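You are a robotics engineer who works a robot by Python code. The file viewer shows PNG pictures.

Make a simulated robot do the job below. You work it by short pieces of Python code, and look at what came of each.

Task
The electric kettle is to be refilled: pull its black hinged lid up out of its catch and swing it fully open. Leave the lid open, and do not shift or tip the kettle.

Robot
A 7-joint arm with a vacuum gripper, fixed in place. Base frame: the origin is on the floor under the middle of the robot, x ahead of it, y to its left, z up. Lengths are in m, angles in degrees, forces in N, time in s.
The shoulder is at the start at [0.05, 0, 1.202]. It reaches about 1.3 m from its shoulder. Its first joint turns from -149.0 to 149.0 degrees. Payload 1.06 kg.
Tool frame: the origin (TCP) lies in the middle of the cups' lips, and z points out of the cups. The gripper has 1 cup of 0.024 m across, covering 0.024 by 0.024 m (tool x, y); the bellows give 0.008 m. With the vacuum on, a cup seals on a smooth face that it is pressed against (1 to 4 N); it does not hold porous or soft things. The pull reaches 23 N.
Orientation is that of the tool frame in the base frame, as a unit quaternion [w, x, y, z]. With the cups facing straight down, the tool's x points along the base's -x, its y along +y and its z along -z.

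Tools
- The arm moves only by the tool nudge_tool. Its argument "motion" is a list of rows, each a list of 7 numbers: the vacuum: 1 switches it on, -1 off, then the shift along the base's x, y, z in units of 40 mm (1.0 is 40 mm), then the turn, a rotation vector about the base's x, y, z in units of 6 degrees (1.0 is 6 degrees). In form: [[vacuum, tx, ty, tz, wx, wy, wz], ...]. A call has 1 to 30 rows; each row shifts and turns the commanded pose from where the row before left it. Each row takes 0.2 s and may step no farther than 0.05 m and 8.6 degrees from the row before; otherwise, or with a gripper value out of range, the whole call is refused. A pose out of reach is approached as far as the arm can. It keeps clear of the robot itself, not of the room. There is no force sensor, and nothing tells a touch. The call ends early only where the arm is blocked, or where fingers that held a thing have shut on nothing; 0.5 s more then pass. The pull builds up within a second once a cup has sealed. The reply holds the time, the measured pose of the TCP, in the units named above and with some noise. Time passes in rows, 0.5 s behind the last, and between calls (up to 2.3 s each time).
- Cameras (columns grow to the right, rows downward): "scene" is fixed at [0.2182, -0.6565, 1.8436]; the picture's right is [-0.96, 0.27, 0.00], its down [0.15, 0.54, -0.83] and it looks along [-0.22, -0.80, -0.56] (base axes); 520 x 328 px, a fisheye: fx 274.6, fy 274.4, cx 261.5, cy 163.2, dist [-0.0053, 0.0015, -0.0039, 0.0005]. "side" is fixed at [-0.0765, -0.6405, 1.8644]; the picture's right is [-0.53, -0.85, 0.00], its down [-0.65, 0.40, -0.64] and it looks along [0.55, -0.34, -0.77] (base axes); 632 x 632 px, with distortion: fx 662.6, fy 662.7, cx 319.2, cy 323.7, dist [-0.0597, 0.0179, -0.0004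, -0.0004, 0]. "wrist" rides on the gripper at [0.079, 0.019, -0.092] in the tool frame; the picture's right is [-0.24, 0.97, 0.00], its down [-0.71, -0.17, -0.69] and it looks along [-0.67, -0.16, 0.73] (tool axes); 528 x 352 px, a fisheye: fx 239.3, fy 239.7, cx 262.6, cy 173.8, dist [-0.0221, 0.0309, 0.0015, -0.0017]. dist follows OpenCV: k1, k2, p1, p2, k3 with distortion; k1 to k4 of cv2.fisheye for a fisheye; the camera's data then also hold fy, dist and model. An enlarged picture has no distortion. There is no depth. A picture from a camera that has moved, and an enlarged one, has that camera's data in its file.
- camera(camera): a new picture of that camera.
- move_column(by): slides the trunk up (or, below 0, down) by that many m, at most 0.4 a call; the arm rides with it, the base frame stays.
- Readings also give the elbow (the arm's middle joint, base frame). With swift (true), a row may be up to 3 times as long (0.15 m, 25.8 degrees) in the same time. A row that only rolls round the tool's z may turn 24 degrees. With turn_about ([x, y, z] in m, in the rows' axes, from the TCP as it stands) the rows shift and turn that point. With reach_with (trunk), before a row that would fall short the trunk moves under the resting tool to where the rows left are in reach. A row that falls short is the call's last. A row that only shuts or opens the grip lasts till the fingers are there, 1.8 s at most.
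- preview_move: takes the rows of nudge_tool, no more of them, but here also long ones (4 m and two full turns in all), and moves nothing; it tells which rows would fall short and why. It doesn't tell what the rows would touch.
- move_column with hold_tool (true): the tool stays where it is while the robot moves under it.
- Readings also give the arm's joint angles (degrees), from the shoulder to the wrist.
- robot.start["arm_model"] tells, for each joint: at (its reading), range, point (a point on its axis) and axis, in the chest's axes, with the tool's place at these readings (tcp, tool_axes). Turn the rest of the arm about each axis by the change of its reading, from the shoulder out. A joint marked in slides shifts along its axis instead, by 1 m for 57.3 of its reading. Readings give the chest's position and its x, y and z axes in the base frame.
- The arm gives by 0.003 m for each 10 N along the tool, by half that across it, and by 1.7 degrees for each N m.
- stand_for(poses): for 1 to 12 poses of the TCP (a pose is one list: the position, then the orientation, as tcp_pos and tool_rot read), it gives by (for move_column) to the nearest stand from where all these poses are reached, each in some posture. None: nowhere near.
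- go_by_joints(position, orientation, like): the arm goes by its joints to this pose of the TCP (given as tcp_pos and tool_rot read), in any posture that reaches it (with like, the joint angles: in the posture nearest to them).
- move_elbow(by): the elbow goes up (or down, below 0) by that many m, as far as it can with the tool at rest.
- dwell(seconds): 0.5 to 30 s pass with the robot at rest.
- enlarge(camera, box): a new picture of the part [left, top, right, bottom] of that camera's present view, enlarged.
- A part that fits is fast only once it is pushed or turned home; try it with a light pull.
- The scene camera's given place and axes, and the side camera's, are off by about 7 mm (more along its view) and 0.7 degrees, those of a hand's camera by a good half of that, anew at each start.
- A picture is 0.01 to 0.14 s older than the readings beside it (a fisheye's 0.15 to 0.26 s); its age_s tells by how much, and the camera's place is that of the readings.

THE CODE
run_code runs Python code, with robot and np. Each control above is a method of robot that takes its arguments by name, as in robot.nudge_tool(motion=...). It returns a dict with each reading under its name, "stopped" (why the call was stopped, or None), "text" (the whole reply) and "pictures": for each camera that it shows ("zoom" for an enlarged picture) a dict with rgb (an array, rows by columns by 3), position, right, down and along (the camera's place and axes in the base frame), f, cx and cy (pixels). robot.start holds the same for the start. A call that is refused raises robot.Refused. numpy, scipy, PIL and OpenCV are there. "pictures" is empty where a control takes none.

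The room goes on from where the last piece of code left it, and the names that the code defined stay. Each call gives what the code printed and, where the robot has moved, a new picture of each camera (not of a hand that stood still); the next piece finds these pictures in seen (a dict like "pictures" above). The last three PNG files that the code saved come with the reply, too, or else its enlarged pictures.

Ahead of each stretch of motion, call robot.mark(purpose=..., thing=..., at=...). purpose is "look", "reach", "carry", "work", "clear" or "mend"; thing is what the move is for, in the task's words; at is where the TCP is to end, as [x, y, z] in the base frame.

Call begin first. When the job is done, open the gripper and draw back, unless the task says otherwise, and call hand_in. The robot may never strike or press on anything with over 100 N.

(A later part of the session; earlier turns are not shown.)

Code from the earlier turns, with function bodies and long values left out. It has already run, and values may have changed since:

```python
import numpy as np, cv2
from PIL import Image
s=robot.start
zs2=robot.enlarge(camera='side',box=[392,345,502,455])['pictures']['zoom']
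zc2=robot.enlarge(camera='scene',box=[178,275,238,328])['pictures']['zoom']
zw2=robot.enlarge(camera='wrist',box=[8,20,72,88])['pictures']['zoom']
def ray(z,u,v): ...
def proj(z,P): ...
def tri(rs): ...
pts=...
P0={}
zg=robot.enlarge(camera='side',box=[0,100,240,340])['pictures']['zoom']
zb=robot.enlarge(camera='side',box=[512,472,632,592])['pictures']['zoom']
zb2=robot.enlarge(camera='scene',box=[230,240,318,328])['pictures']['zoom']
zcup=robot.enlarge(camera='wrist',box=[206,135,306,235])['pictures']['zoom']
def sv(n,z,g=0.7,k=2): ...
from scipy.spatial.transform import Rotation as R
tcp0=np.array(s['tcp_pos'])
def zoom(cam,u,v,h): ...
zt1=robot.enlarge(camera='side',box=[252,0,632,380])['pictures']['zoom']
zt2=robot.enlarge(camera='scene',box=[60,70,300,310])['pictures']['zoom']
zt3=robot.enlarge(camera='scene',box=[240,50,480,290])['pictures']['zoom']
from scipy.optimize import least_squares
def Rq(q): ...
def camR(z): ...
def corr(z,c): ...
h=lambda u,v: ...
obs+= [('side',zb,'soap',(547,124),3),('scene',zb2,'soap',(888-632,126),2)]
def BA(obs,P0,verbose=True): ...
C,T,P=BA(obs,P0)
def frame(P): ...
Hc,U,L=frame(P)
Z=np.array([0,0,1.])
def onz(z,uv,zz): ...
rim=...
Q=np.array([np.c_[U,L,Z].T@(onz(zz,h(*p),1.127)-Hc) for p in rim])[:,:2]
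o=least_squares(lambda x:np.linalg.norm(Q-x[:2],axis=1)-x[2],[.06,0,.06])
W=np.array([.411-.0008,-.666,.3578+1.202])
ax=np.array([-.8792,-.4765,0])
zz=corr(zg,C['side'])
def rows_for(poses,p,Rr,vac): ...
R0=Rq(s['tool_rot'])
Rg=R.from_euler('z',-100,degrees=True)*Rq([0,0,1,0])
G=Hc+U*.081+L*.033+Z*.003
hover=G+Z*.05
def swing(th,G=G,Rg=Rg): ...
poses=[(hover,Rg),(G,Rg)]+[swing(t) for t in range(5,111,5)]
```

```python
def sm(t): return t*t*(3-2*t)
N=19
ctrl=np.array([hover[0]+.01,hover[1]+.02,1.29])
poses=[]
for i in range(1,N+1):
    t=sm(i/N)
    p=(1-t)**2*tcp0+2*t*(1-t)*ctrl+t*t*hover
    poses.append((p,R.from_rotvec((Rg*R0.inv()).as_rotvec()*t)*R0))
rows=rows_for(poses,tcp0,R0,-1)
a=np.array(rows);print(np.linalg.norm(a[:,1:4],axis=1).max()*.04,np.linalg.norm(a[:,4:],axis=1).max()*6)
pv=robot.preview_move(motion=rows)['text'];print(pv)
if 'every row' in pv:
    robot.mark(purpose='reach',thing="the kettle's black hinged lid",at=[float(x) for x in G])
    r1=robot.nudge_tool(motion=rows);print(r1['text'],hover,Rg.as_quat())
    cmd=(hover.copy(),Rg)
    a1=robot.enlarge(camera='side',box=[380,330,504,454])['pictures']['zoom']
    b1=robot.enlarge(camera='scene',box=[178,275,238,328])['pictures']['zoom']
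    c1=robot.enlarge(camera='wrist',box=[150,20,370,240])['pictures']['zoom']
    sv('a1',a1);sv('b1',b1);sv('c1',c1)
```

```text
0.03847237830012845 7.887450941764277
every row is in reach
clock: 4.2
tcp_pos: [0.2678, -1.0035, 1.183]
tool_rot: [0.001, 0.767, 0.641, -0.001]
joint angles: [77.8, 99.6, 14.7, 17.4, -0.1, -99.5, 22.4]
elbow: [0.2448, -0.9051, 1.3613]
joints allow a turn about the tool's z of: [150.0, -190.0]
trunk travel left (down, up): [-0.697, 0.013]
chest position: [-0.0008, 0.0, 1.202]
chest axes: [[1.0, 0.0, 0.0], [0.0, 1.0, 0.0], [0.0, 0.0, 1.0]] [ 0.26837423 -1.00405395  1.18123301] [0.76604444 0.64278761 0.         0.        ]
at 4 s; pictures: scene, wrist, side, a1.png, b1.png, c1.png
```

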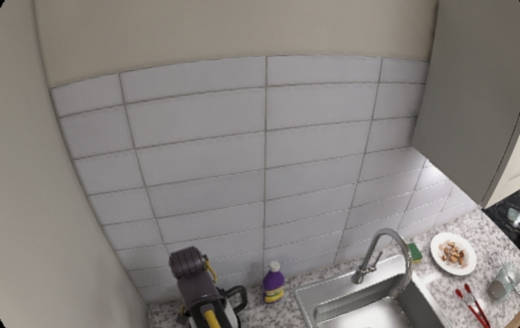

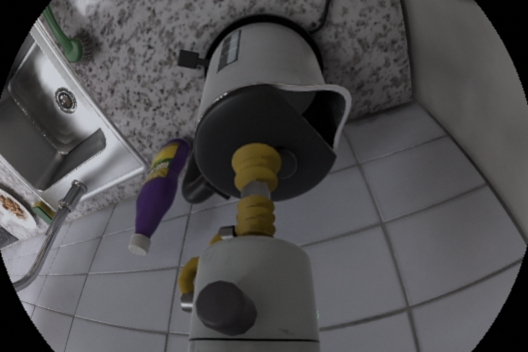

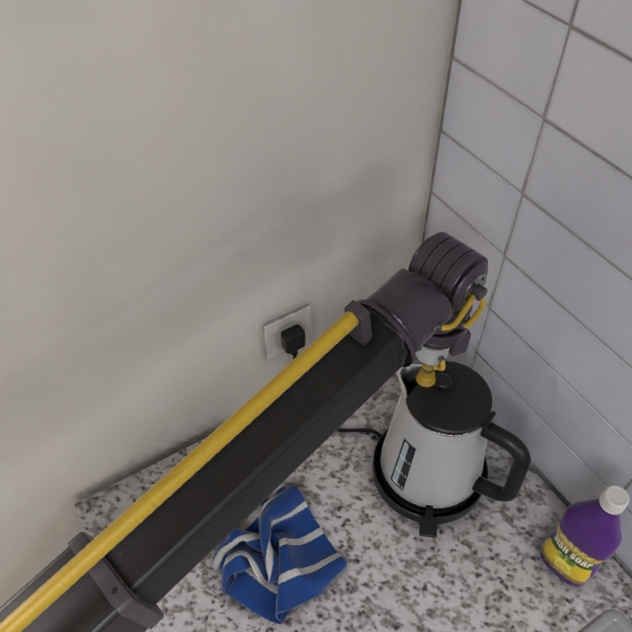

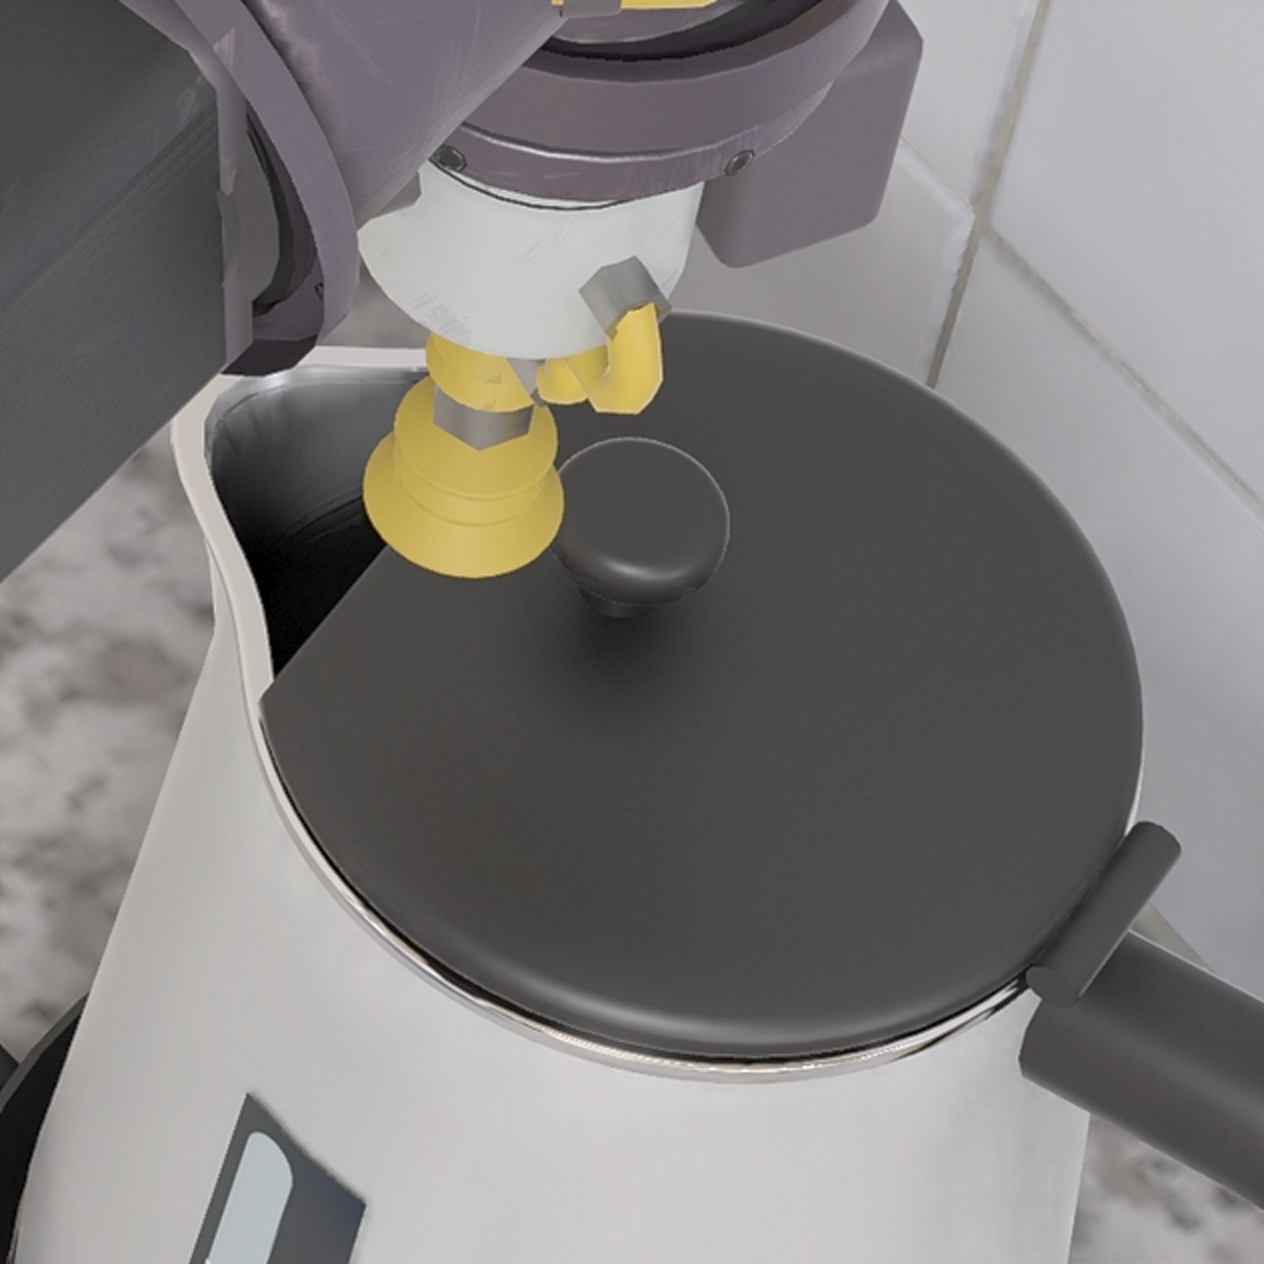

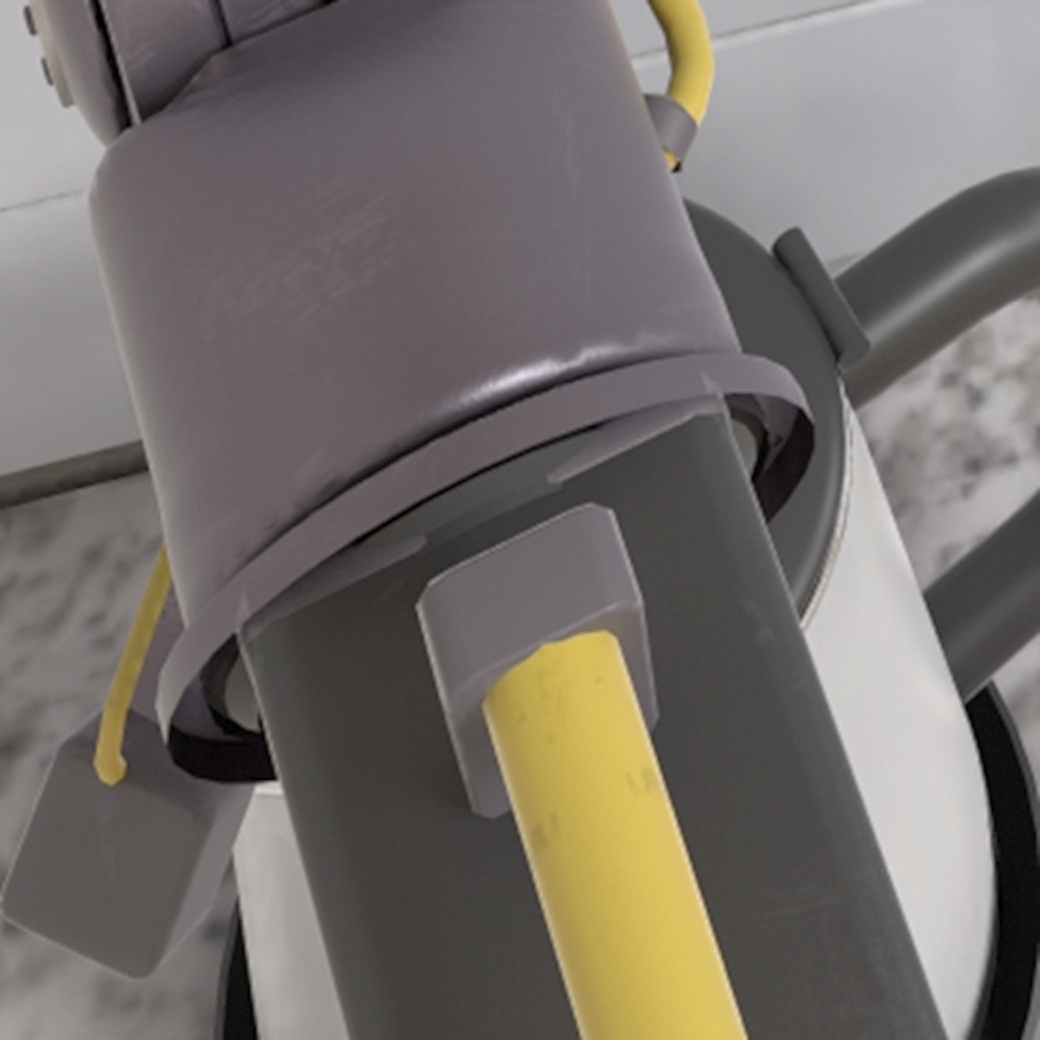

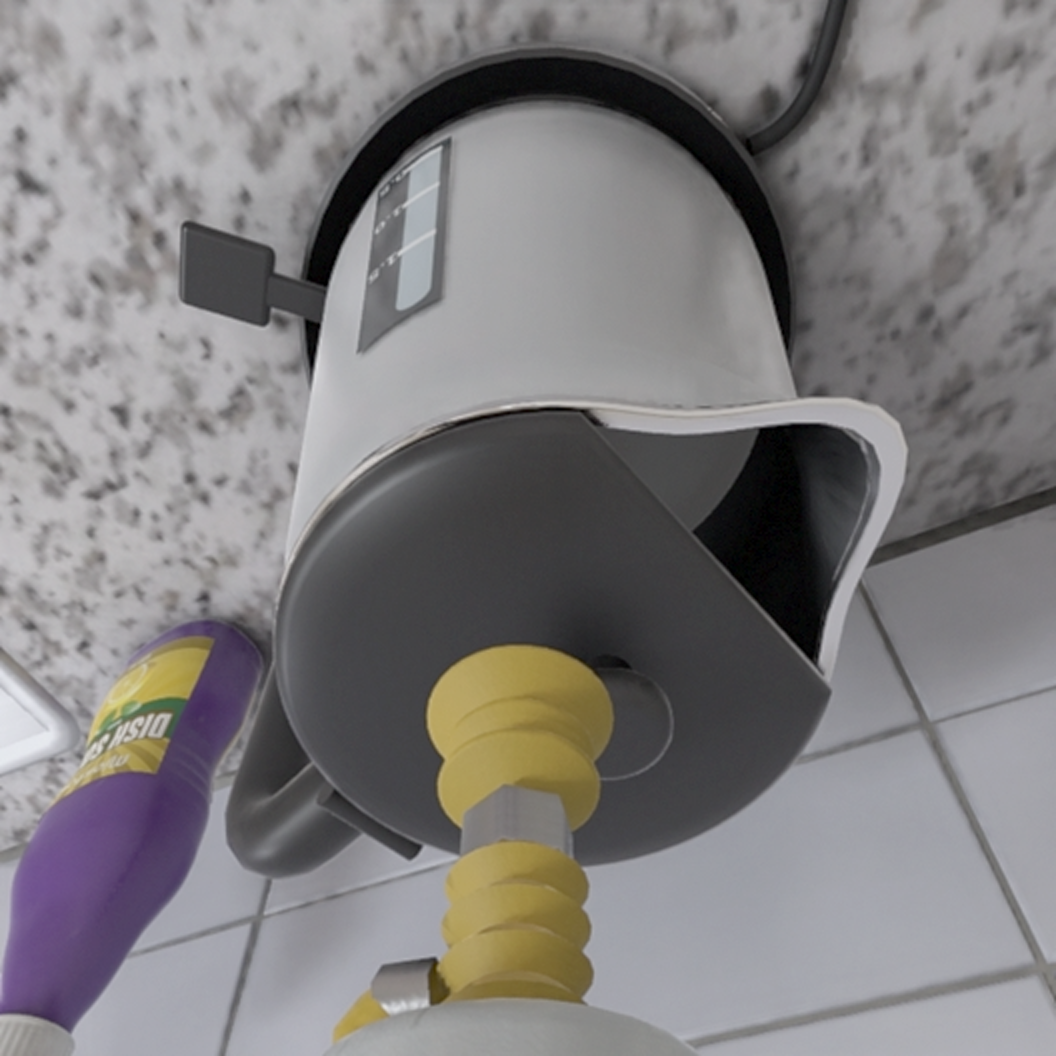

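```python
c2=robot.enlarge(camera='wrist',box=[188,66,348,226])['pictures']['zoom']
c3=robot.enlarge(camera='wrist',box=[110,180,220,290])['pictures']['zoom']
c4=robot.enlarge(camera='wrist',box=[300,130,500,330])['pictures']['zoom']
sv('c2',c2,.55,2.5);sv('c3',c3);sv('c4',c4)
rr=[robot.camera(camera='wrist') for i in range(4)]
for r in rr: print(r['text'],r['pictures']['wrist']['position'])
print(c1['position'],c2['position'])
```

```text
taken [ 0.2988 -0.9286  1.2749]
taken [ 0.2988 -0.9286  1.2749]
taken [ 0.2988 -0.9286  1.2749]
taken [ 0.2988 -0.9286  1.2749]
[ 0.2988 -0.9286  1.2749] [ 0.2988 -0.9286  1.2749]
at 4 s; pictures: c2.png, c3.png, c4.png
```

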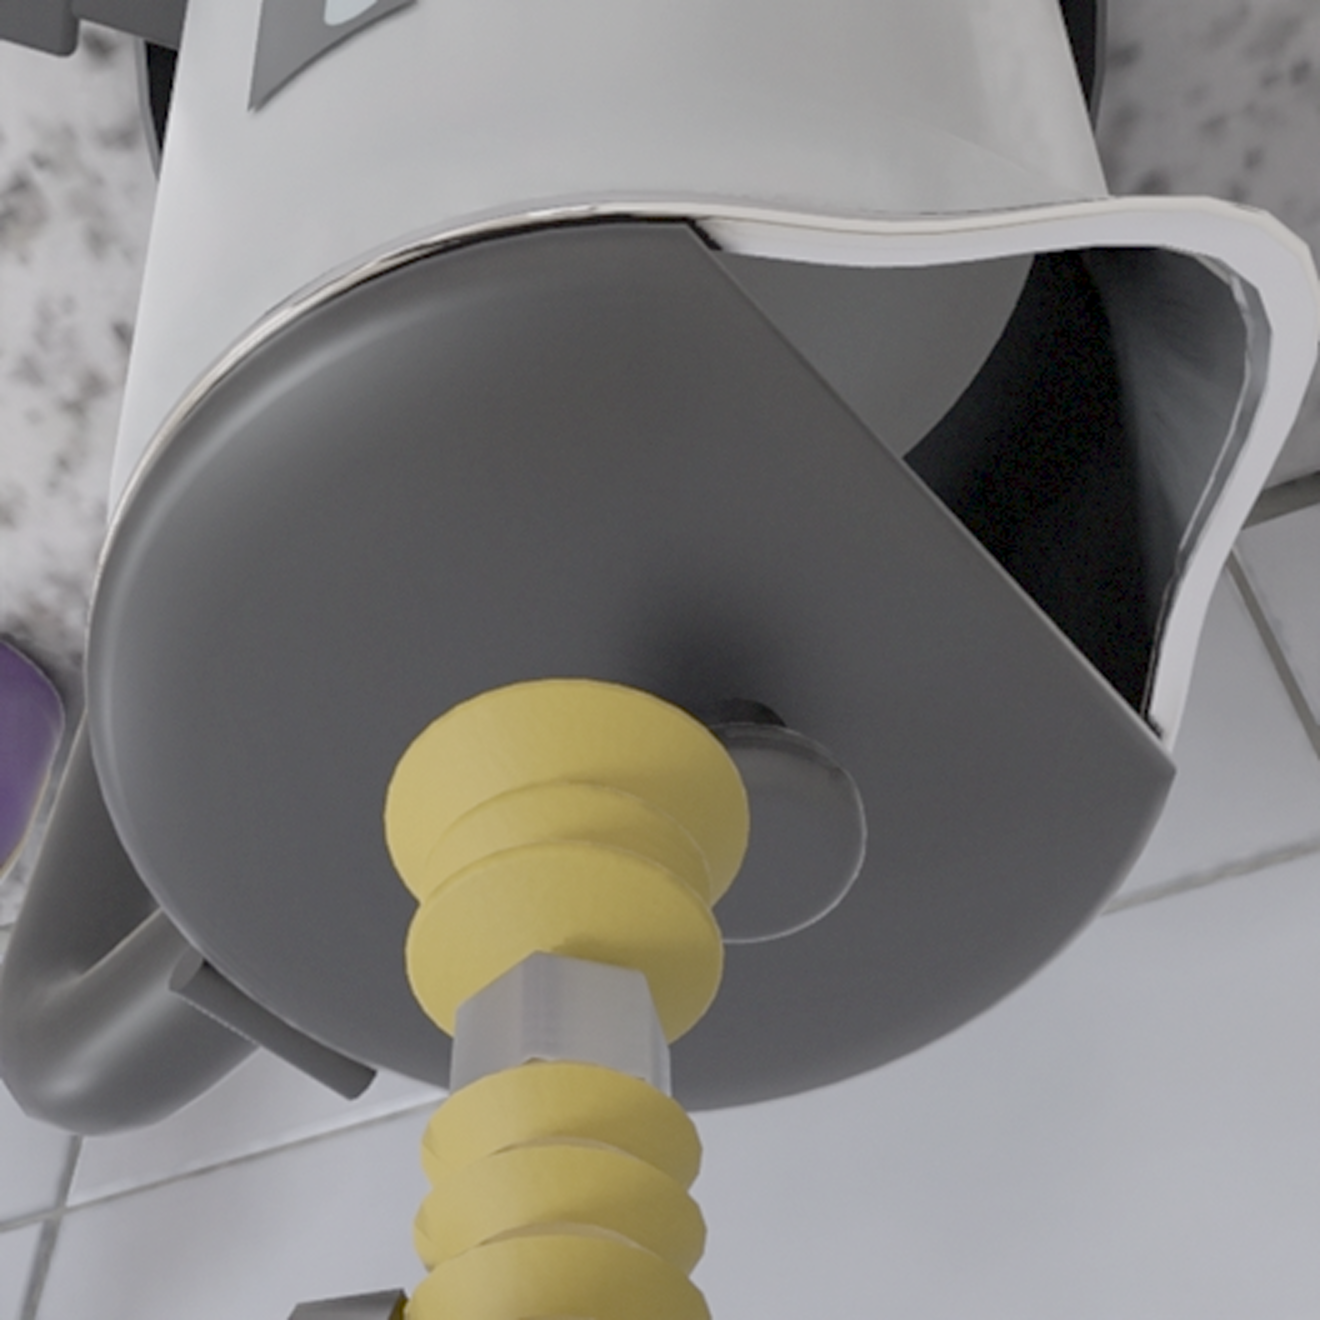

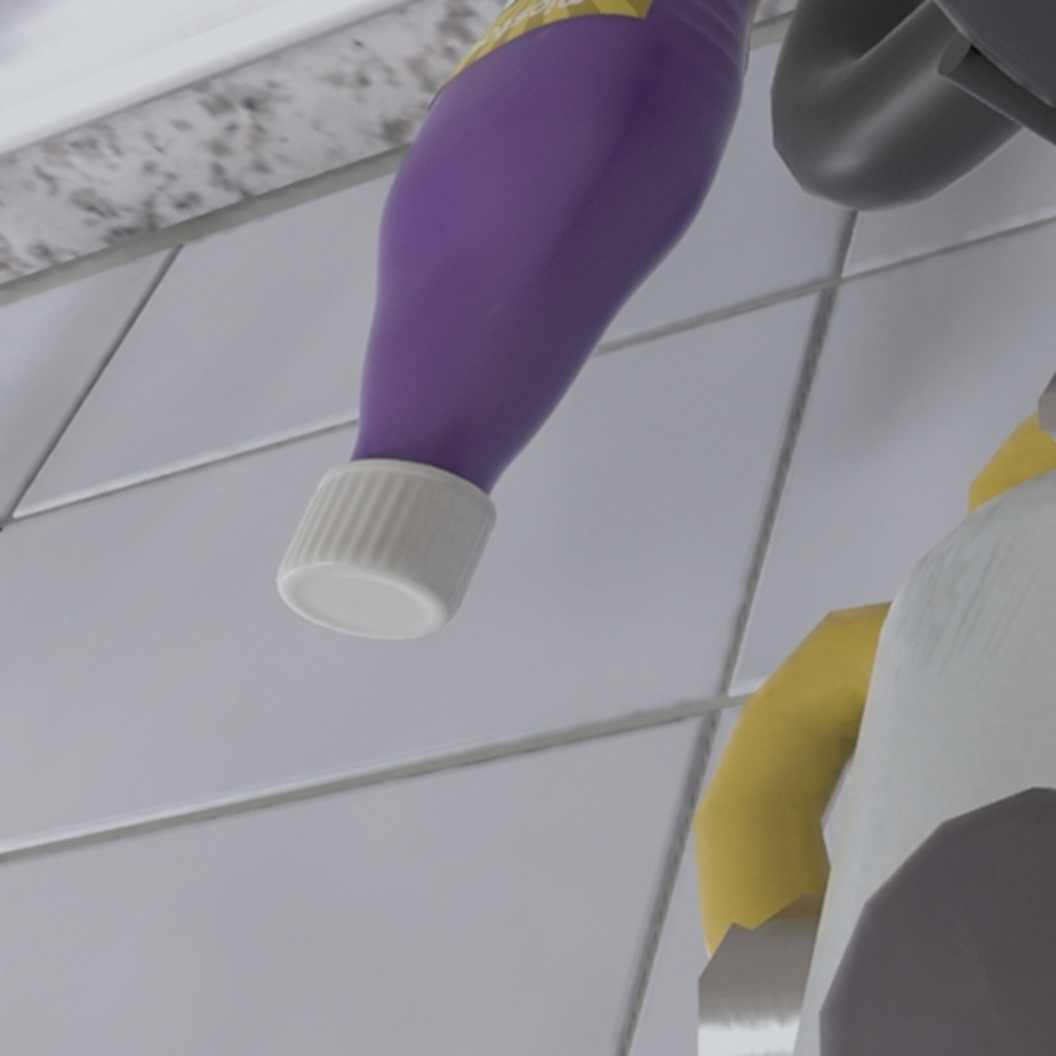

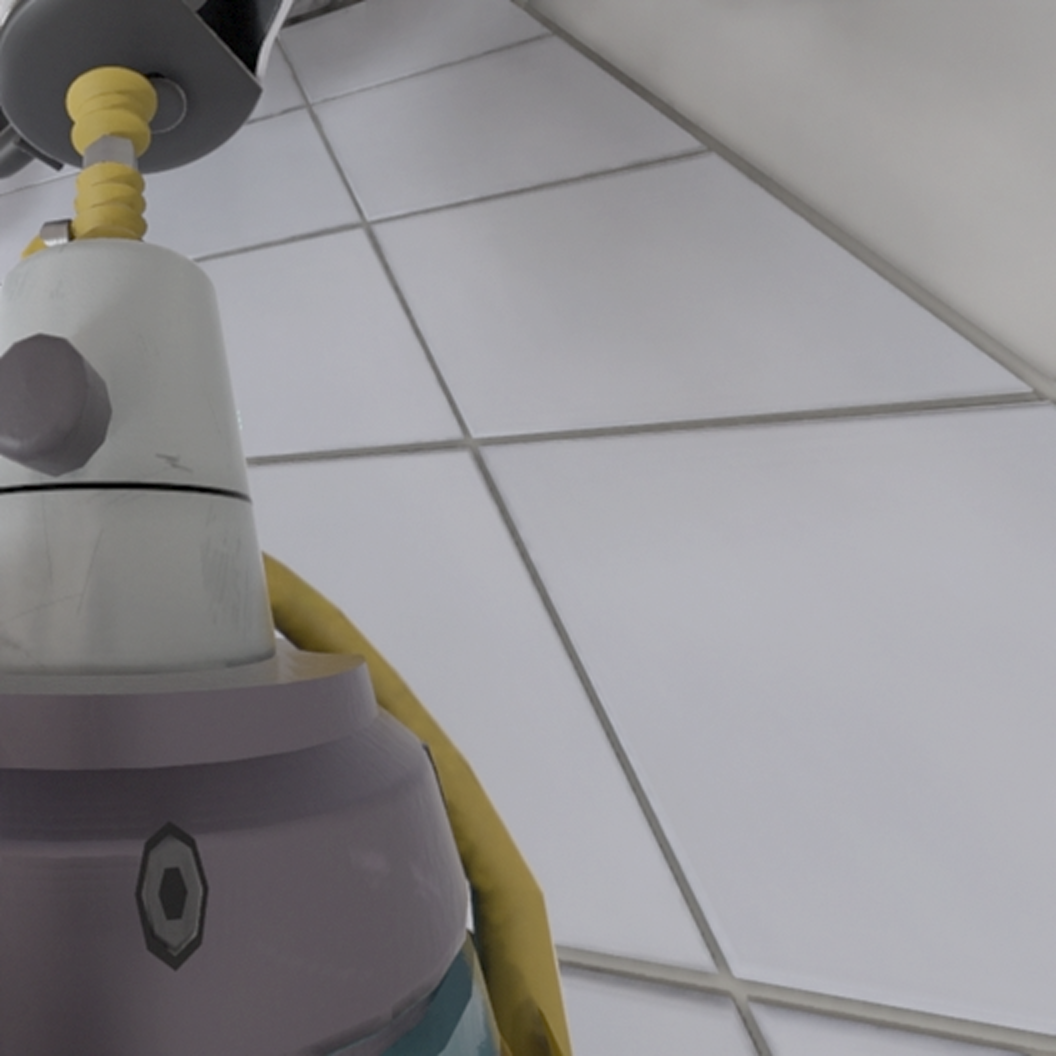

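```python
h25=lambda u,v:((u+.5)/2.5-.5,(v+.5)/2.5-.5)
obs2=list(obs)
tcp1=np.array(r1['tcp_pos'])
obs2+=[('wrist',c2,'cnear',h25(689,225),2),('wrist',c2,'cfar',h25(1175,769),2),('wrist',c2,'hnear',h25(187,970),2),('wrist',c2,'hfar',h25(364,1081),2),
('wrist',c2,'knob',h25(741,839),4),('wrist',c2,'winTR',h25(250,111),1.5),('wrist',c1,'winTL',h(442,299),1.5),('wrist',c3,'soap',h(364,603),3),
('wrist',c3,('t',1,0),h(833,283),1.5),('wrist',c3,('t',1,1),h(717,704),1.5),('wrist',c3,('t',2,0),h(6,520),2),
('wrist',c4,('t',0,0),h(308,104),1),('wrist',c4,('t',0,1),h(366,225),1),('wrist',c4,('t',0,2),h(471,443),1),('wrist',c4,('t',0,3),h(734,987),2),
('side',a1,('k',tuple(tcp1)),h(464,494),1.5)]
C,T,P=BA(obs2,P0)
Hc,U,L=frame(P);print(Hc)
B=np.c_[U,L,Z]
for n in P: print(n,(B.T@(P[n]-Hc)).round(4))
# straight edge of the lid's top: intersect the planes from two views
def plane(z,a,b):
    o,d1=ray(z,*a);_,d2=ray(z,*b);n=np.cross(d1,d2);n/=np.linalg.norm(n);return n,n@o
pl=[plane(corr(zs2,C['side']),h(440,276),h(200,562)),plane(corr(c2,C['wrist']),h25(780,323),h25(1100,680)),plane(corr(zc2,C['scene']),h(268,495),h(392,770))]
for lat in(-.02,0,.02):
    A=np.array([[n@U,n@Z] for n,d in pl]);b=np.array([d-n@(Hc+L*lat) for n,d in pl])
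    print(lat,np.linalg.lstsq(A,b,rcond=None)[0].round(4))
def overlay(name,z,cam,curves,k=2,g=.6):
    im=sv(name,z,g,k).copy();zz=corr(z,C[cam])
    for cv,col in curves:
        for p in (proj(zz,cv)+.5)*k-.5: cv2.circle(im,(int(round(p[0])),int(round(p[1]))),1,col,-1)
    Image.fromarray(im).save(name+'.png')
an=np.linspace(0,2*np.pi,60)
circ=lambda u,l,z,r:Hc+np.c_[u+r*np.cos(an),l+r*np.sin(an),z+0*an]@B.T
cur=[(circ(.0615,0,-.002,.059),(255,0,0)),(circ(.080,.032,.001,.012),(0,255,0)),(Hc+np.outer(np.linspace(-.03,.03,40),L),(0,255,255)),(Hc+U*.1036+Z*.001+np.outer(np.linspace(-.04,.04,40),L),(255,0,255))]
overlay('o1',zs2,'side',cur);overlay('o2',c2,'wrist',cur,2.5);overlay('o3',zw2,'wrist',cur)
```

```text
cost 32.02660253731856 186
side [-8.9  0.8 -3.4] [0.2  0.13 0.17]
scene [12.6 -1.  -5.6] [ 0.47  0.2  -0.17]
wrist [ 2.5  2.6 -1.6] [-0.2   0.41  0.05]
T [ 0.3457 -1.1919  1.0251 -0.0031  0.3003  0.107   0.1609] [0.0009 0.0013 0.0018 0.0022 0.0012 0.0004 0.0007]
knob [ 0.2686 -1.0371  1.153 ] [0.0007 0.0012 0.0017]
cfar [ 0.31   -1.0658  1.1295] [0.0007 0.001  0.0015]
cnear [ 0.2831 -0.9903  1.1273] [0.0005 0.0007 0.0014]
hnear [ 0.1942 -1.0493  1.1298] [0.0006 0.001  0.0014]
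hfar [ 0.2036 -1.0755  1.1296] [0.0007 0.0011 0.0015]
winTL [ 0.2589 -0.9768  1.075 ] [0.0005 0.0007 0.0015]
winTR [ 0.2367 -0.9797  1.075 ] [0.0005 0.0006 0.0014]
soap [ 0.0315 -1.1161  1.1414] [0.0009 0.0013 0.0016]
az 19.587193441578115 19.378873498816255
[ 0.1988724  -1.06240762  1.12968828]
knob [0.0741 0.0005 0.0234]
cfar [ 0.1036 -0.0404 -0.0002]
cnear [ 0.1036  0.0397 -0.0024]
hnear [-0.      0.014   0.0001]
hfar [ 0.     -0.014  -0.0001]
winTL [ 0.0852  0.0605 -0.0547]
winTR [ 0.0634  0.0653 -0.0547]
soap [-0.1757  0.0055  0.0117]
-0.02 [1.039e-01 1.000e-04]
0 [ 0.1039 -0.0004]
0.02 [ 0.1039 -0.0009]
at 4 s; pictures: o1.png, o2.png, o3.png
```

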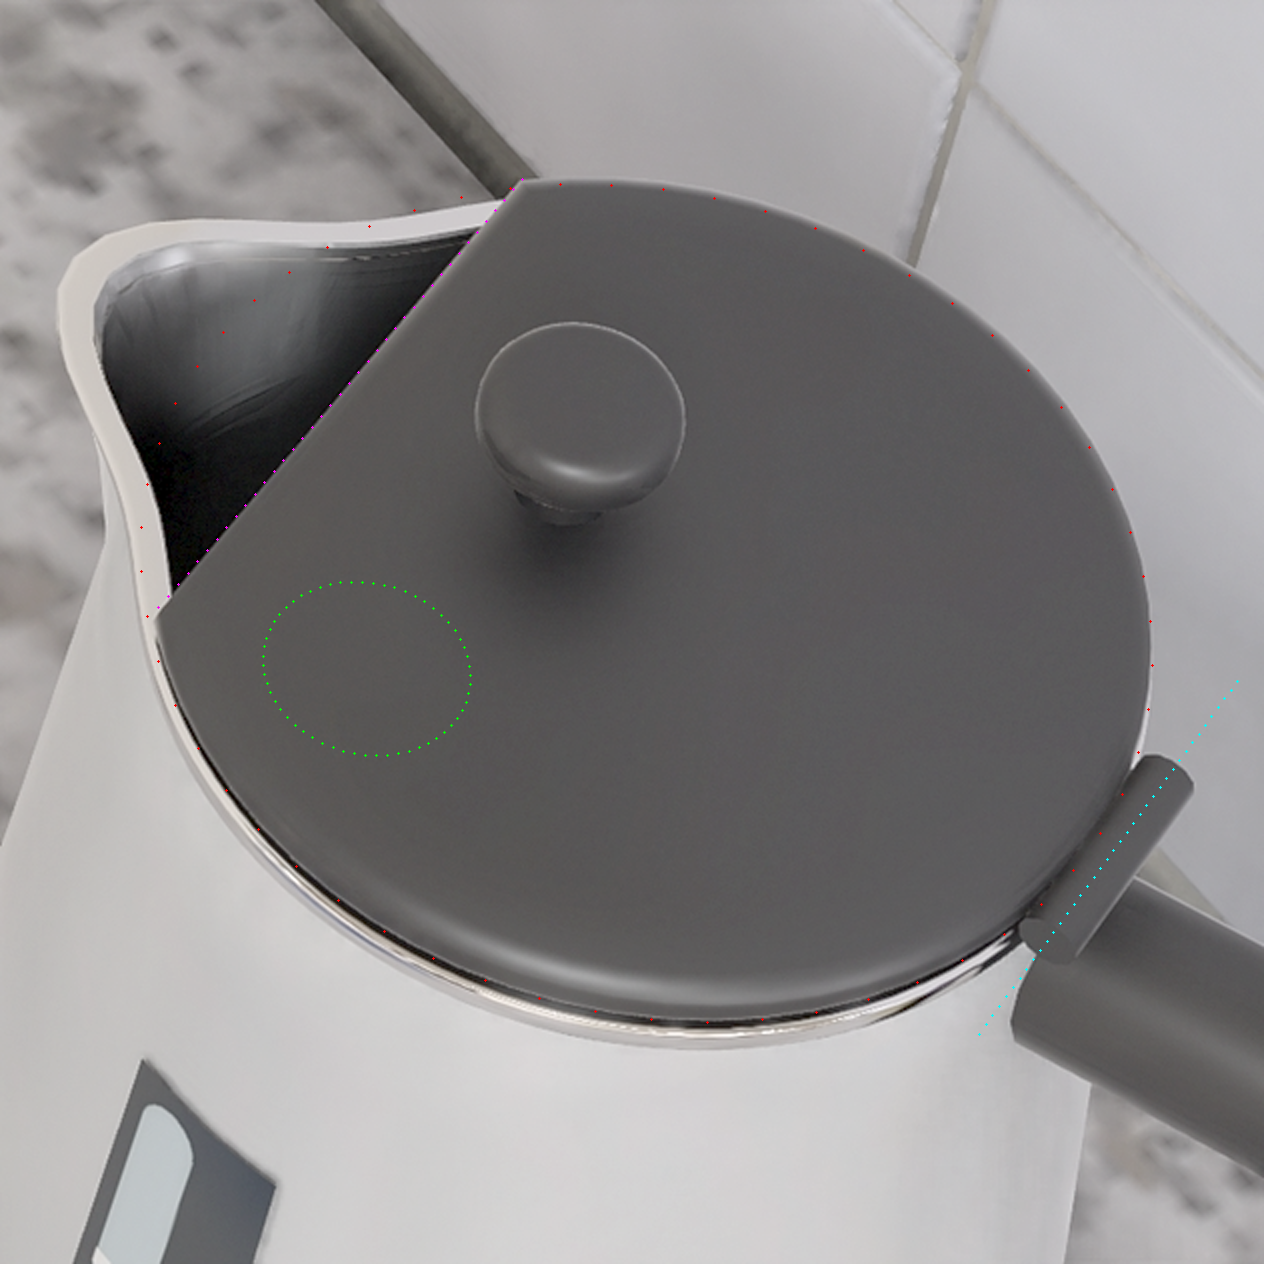

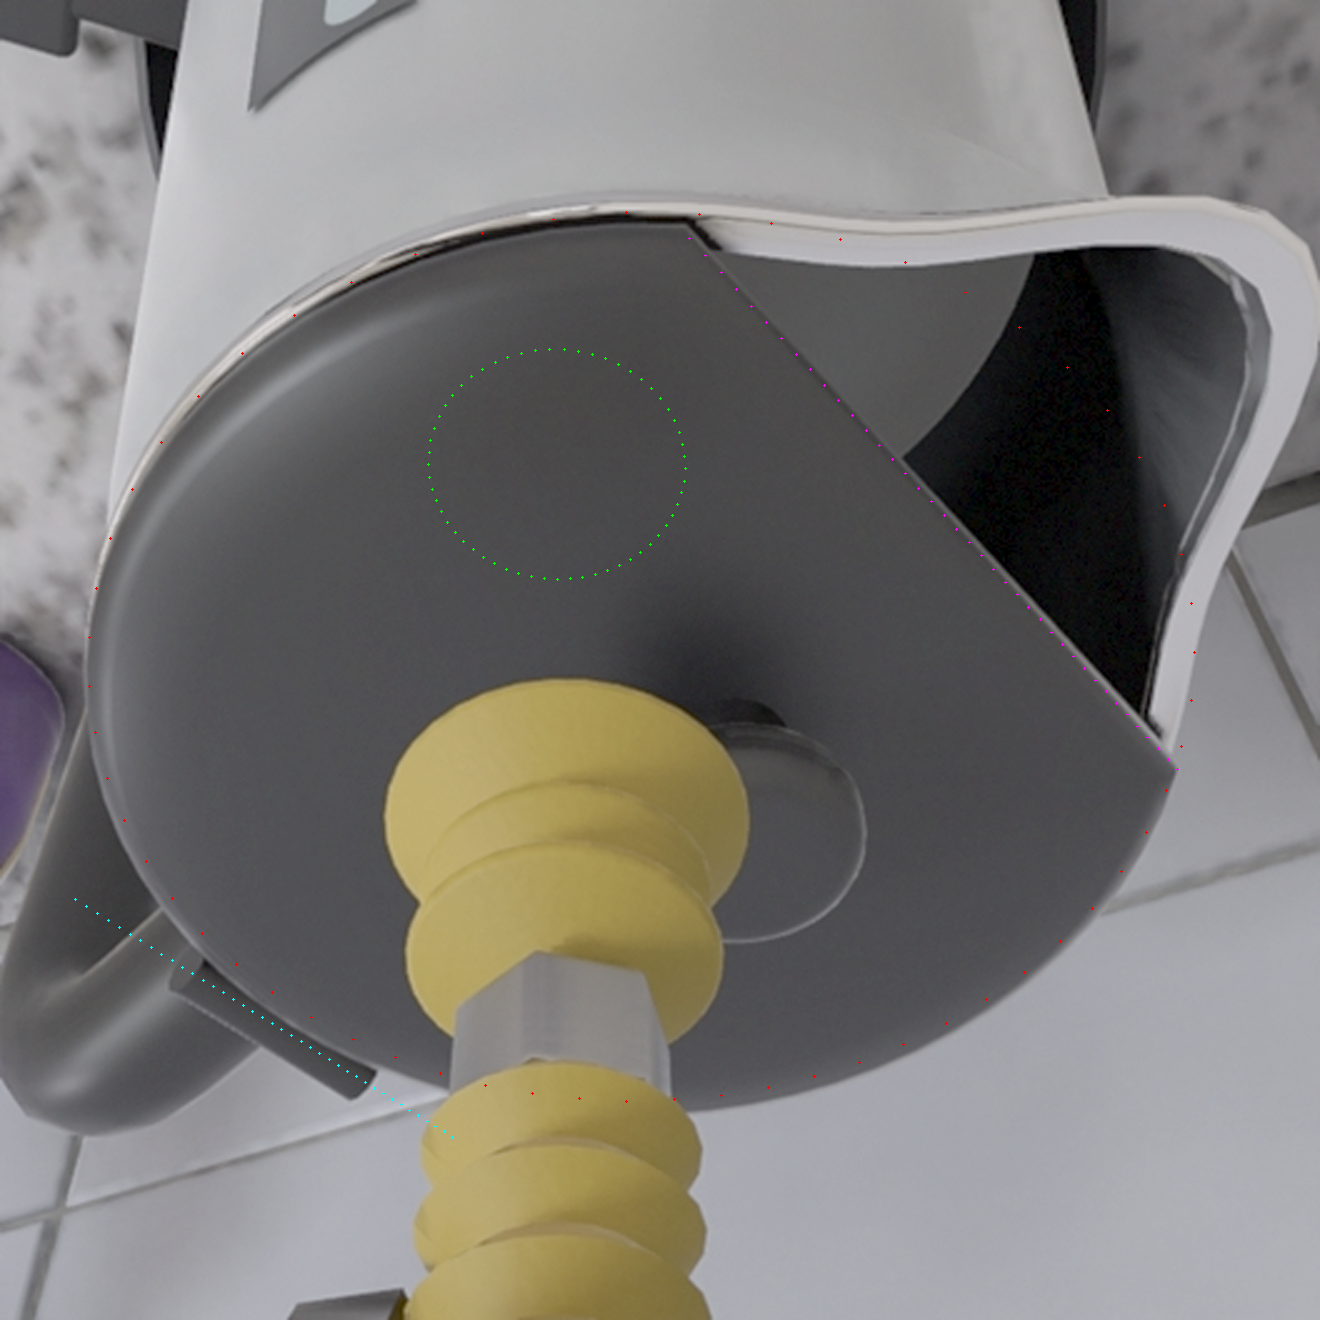

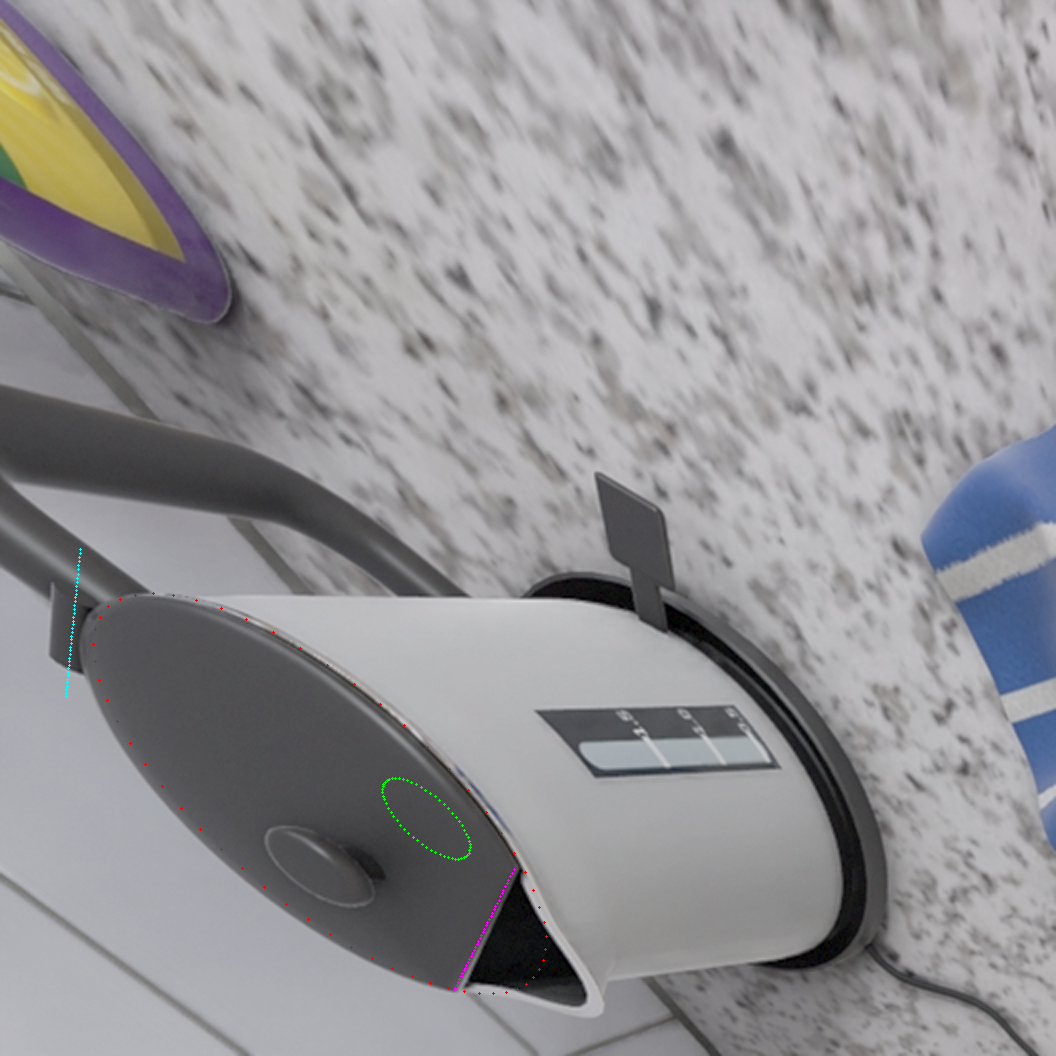

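```python
G=Hc+U*.081+L*.0315+Z*.0005
press=G-Z*.004
N=9;poses=[]
for i in range(1,N+1):
    t=sm(i/N);t=1-(1-t)**1.3;txy=sm(min(1,i/4))
    p=tcp1+(press-tcp1)*np.array([txy,txy,t]);poses.append((p,Rg))
poses+= [(press,Rg)]*2
rows=rows_for(poses,tcp1,Rg,[-1]*6+[1]*5)
robot.mark(purpose='reach',thing="the kettle's black hinged lid",at=[float(x) for x in press])
r2=robot.nudge_tool(motion=rows);print(r2['text'],press);cmd=(press.copy(),Rg)
a2=robot.enlarge(camera='side',box=[392,345,502,455])['pictures']['zoom']
c5=robot.enlarge(camera='wrist',box=[206,135,306,235])['pictures']['zoom']
c6=robot.enlarge(camera='wrist',box=[160,80,380,300])['pictures']['zoom']
cur[1]=(circ(.081,.0315,.0005,.012),(0,255,0))
overlay('o1',a2,'side',cur);overlay('o2',c5,'wrist',cur);overlay('o3',c6,'wrist',cur)
```

```text
clock: 6.5
tcp_pos: [0.2652, -1.006, 1.1268]
tool_rot: [0.004, 0.767, 0.642, -0.003]
joint angles: [78.0, 96.6, 14.6, 17.2, 0.0, -96.1, 22.1]
elbow: [0.2452, -0.9081, 1.3079]
joints allow a turn about the tool's z of: [150.0, -190.0]
trunk travel left (down, up): [-0.697, 0.013]
chest position: [0.0, 0.0011, 1.2016]
chest axes: [[1.0, 0.0003, 0.0], [-0.0003, 1.0, -0.0008], [0.0, 0.0008, 1.0]] [ 0.26462503 -1.00557593  1.12618828]
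at 7 s; pictures: scene, wrist, side, o1.png, o2.png, o3.png
```

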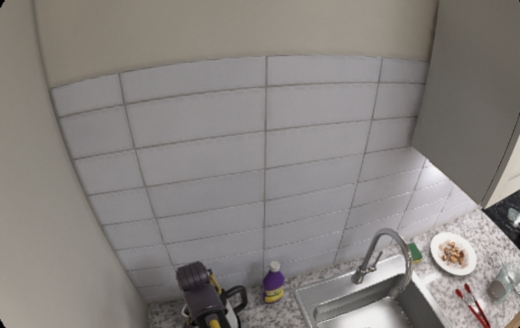

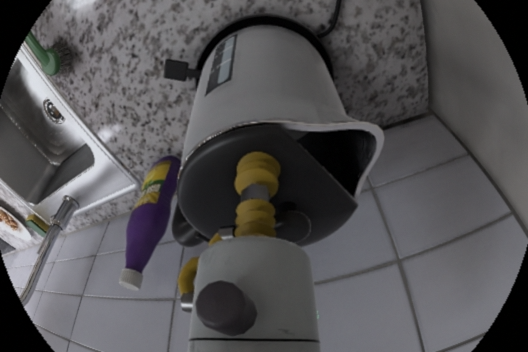

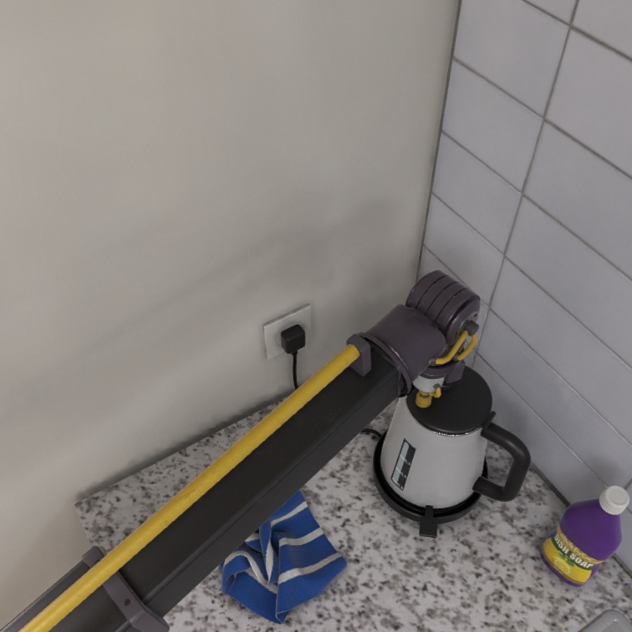

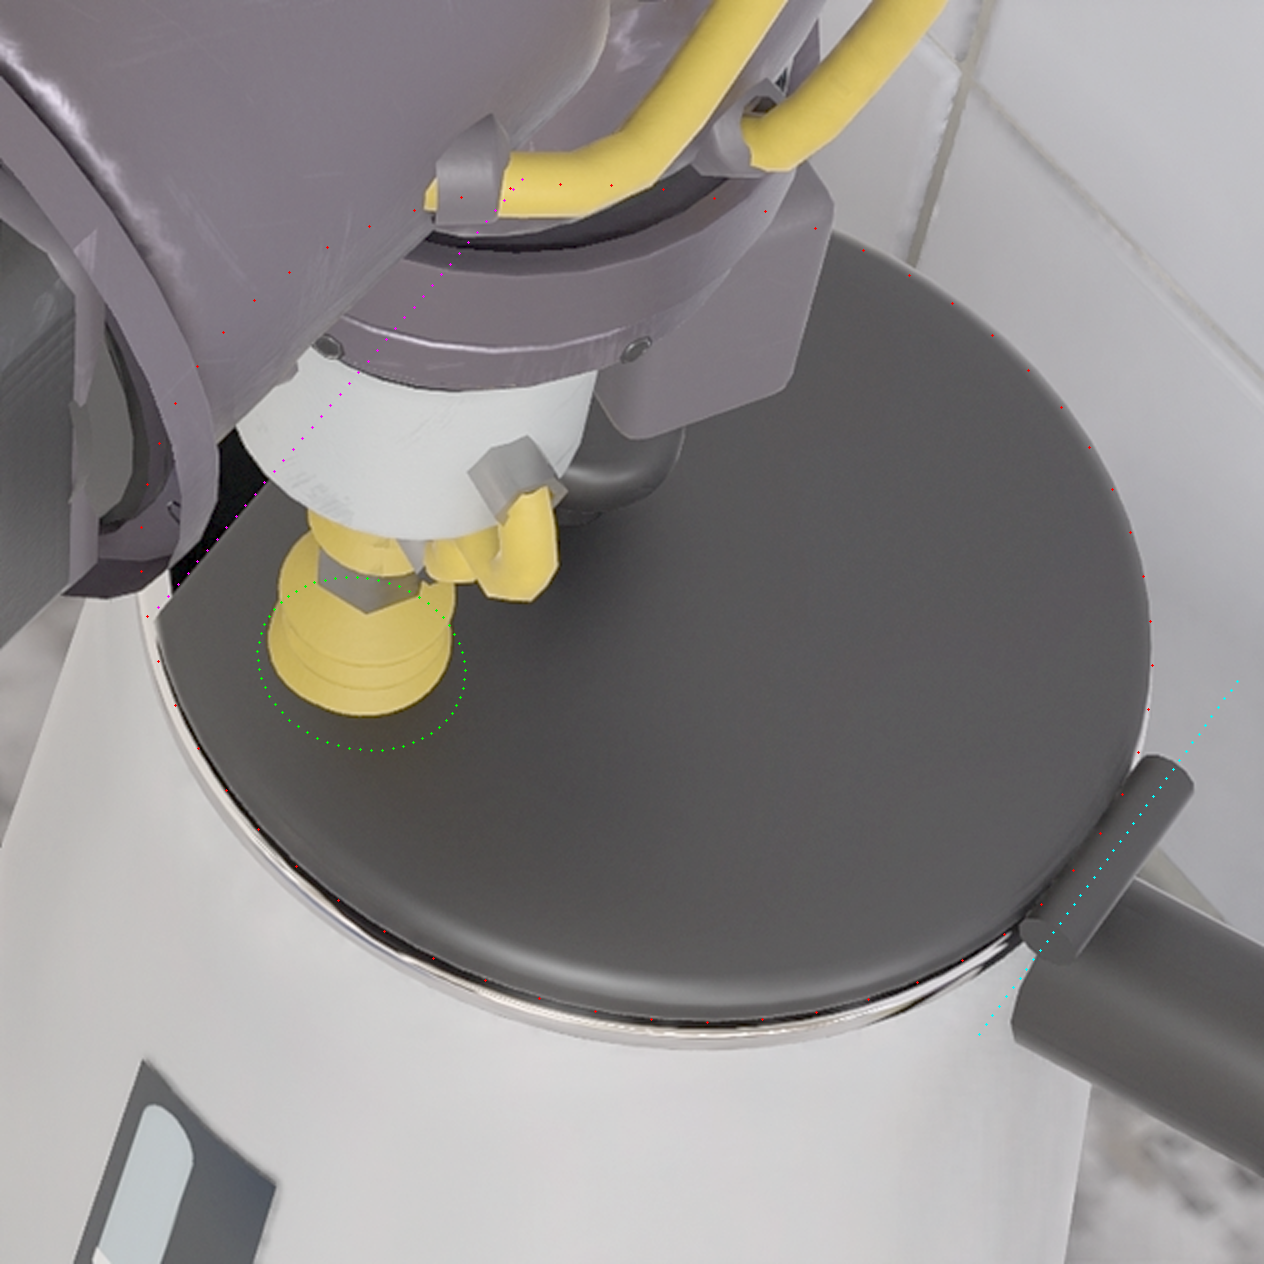

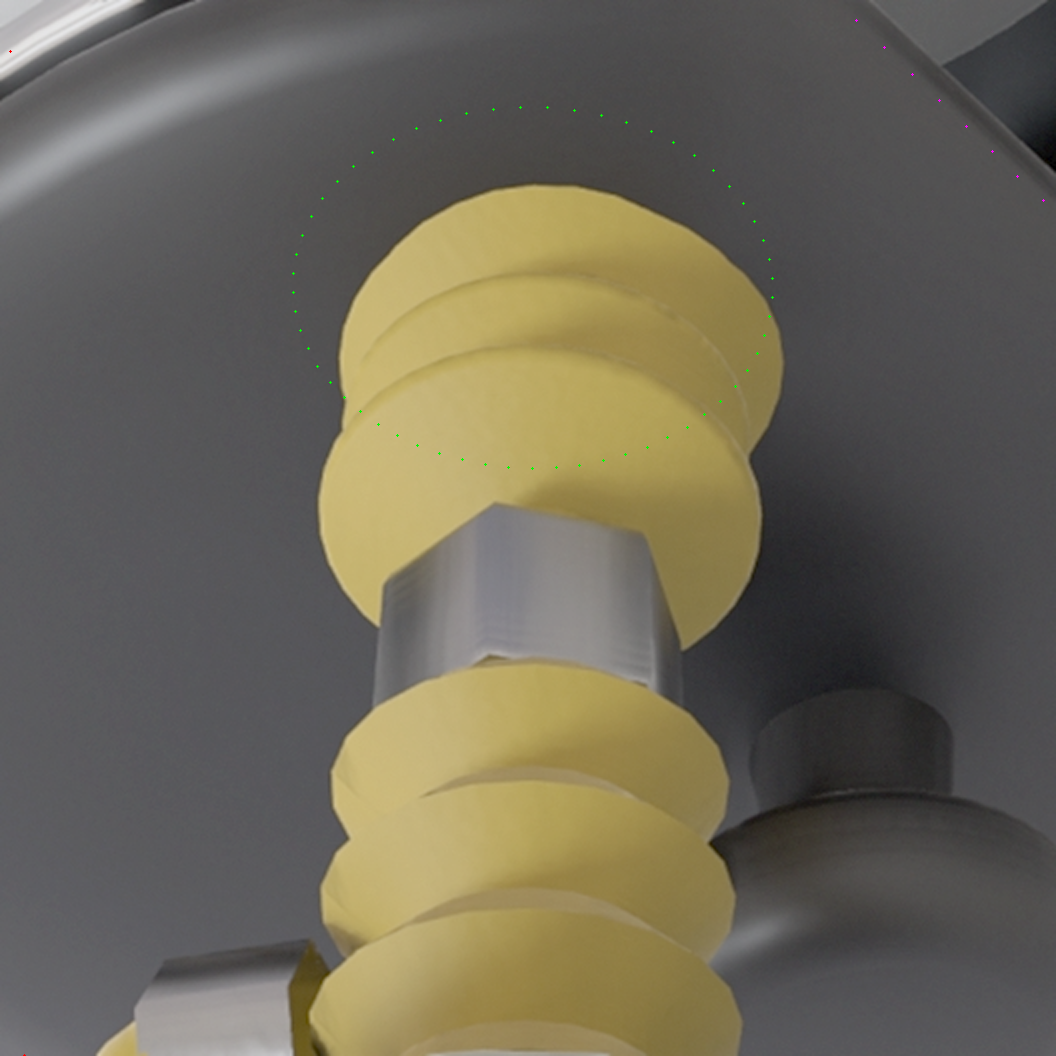

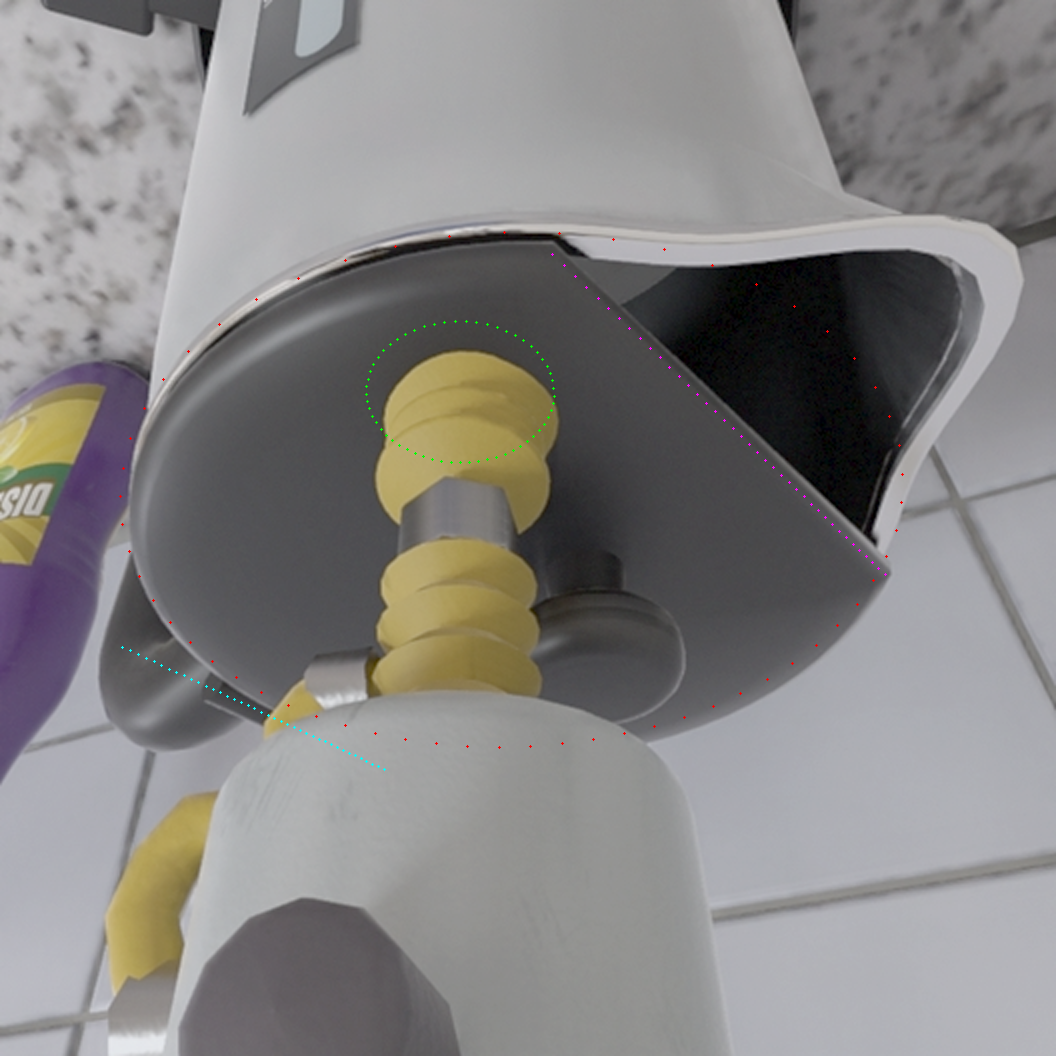

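```python
Gs=press.copy()
def swing(th,lag=0,dr=0):
    Rt=R.from_rotvec(-L*np.radians(th))
    return Hc+Rt.apply(Gs-Hc+U*dr),R.from_rotvec(-L*np.radians(th-lag))*Rg
Gs=press+Z*.002
ths=[.5,1.5,3,4.5,6,8,10.5,13.5,17,21,25,28,30]
poses=[swing(t) for t in ths]
rows=rows_for(poses,*cmd,1)
robot.mark(purpose='work',thing="the kettle's black hinged lid",at=[float(x) for x in poses[-1][0]])
r3=robot.nudge_tool(motion=rows);print(r3['text'],poses[-1][0]);cmd=poses[-1]
def lidcur(th):
    Rt=R.from_rotvec(-L*np.radians(th))
    f=lambda X:Hc+Rt.apply(X-Hc)
    return [(f(cur[0][0]),(255,0,0)),(f(cur[3][0]),(255,0,255)),cur[2],(circ(.0615,0,-.003,.059),(0,0,255)),(np.array([P['winTL'],P['winTR']]),(255,0,0))]
a3=robot.enlarge(camera='side',box=[392,345,502,455])['pictures']['zoom']
c7=robot.enlarge(camera='wrist',box=[206,135,306,235])['pictures']['zoom']
c8=robot.enlarge(camera='wrist',box=[160,80,380,300])['pictures']['zoom']
overlay('o1',a3,'side',lidcur(30));overlay('o2',c7,'wrist',lidcur(30));overlay('o3',c8,'wrist',lidcur(30))
```

```text
clock: 9.4
tcp_pos: [0.2554, -1.0085, 1.1671]
tool_rot: [0.091, 0.74, 0.621, 0.24]
joint angles: [83.7, 97.2, 15.2, 17.8, 29.7, -102.6, 21.5]
elbow: [0.154, -0.9429, 1.3192]
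joints allow a turn about the tool's z of: [150.0, -190.0]
trunk travel left (down, up): [-0.697, 0.013]
chest position: [0.0001, -0.0005, 1.2021]
chest axes: [[1.0, -0.0002, 0.0002], [0.0002, 1.0, -0.0001], [-0.0002, 0.0001, 1.0]] [ 0.25510766 -1.00896252  1.16888925]
at 9 s; pictures: scene, wrist, side, o1.png, o2.png, o3.png
```

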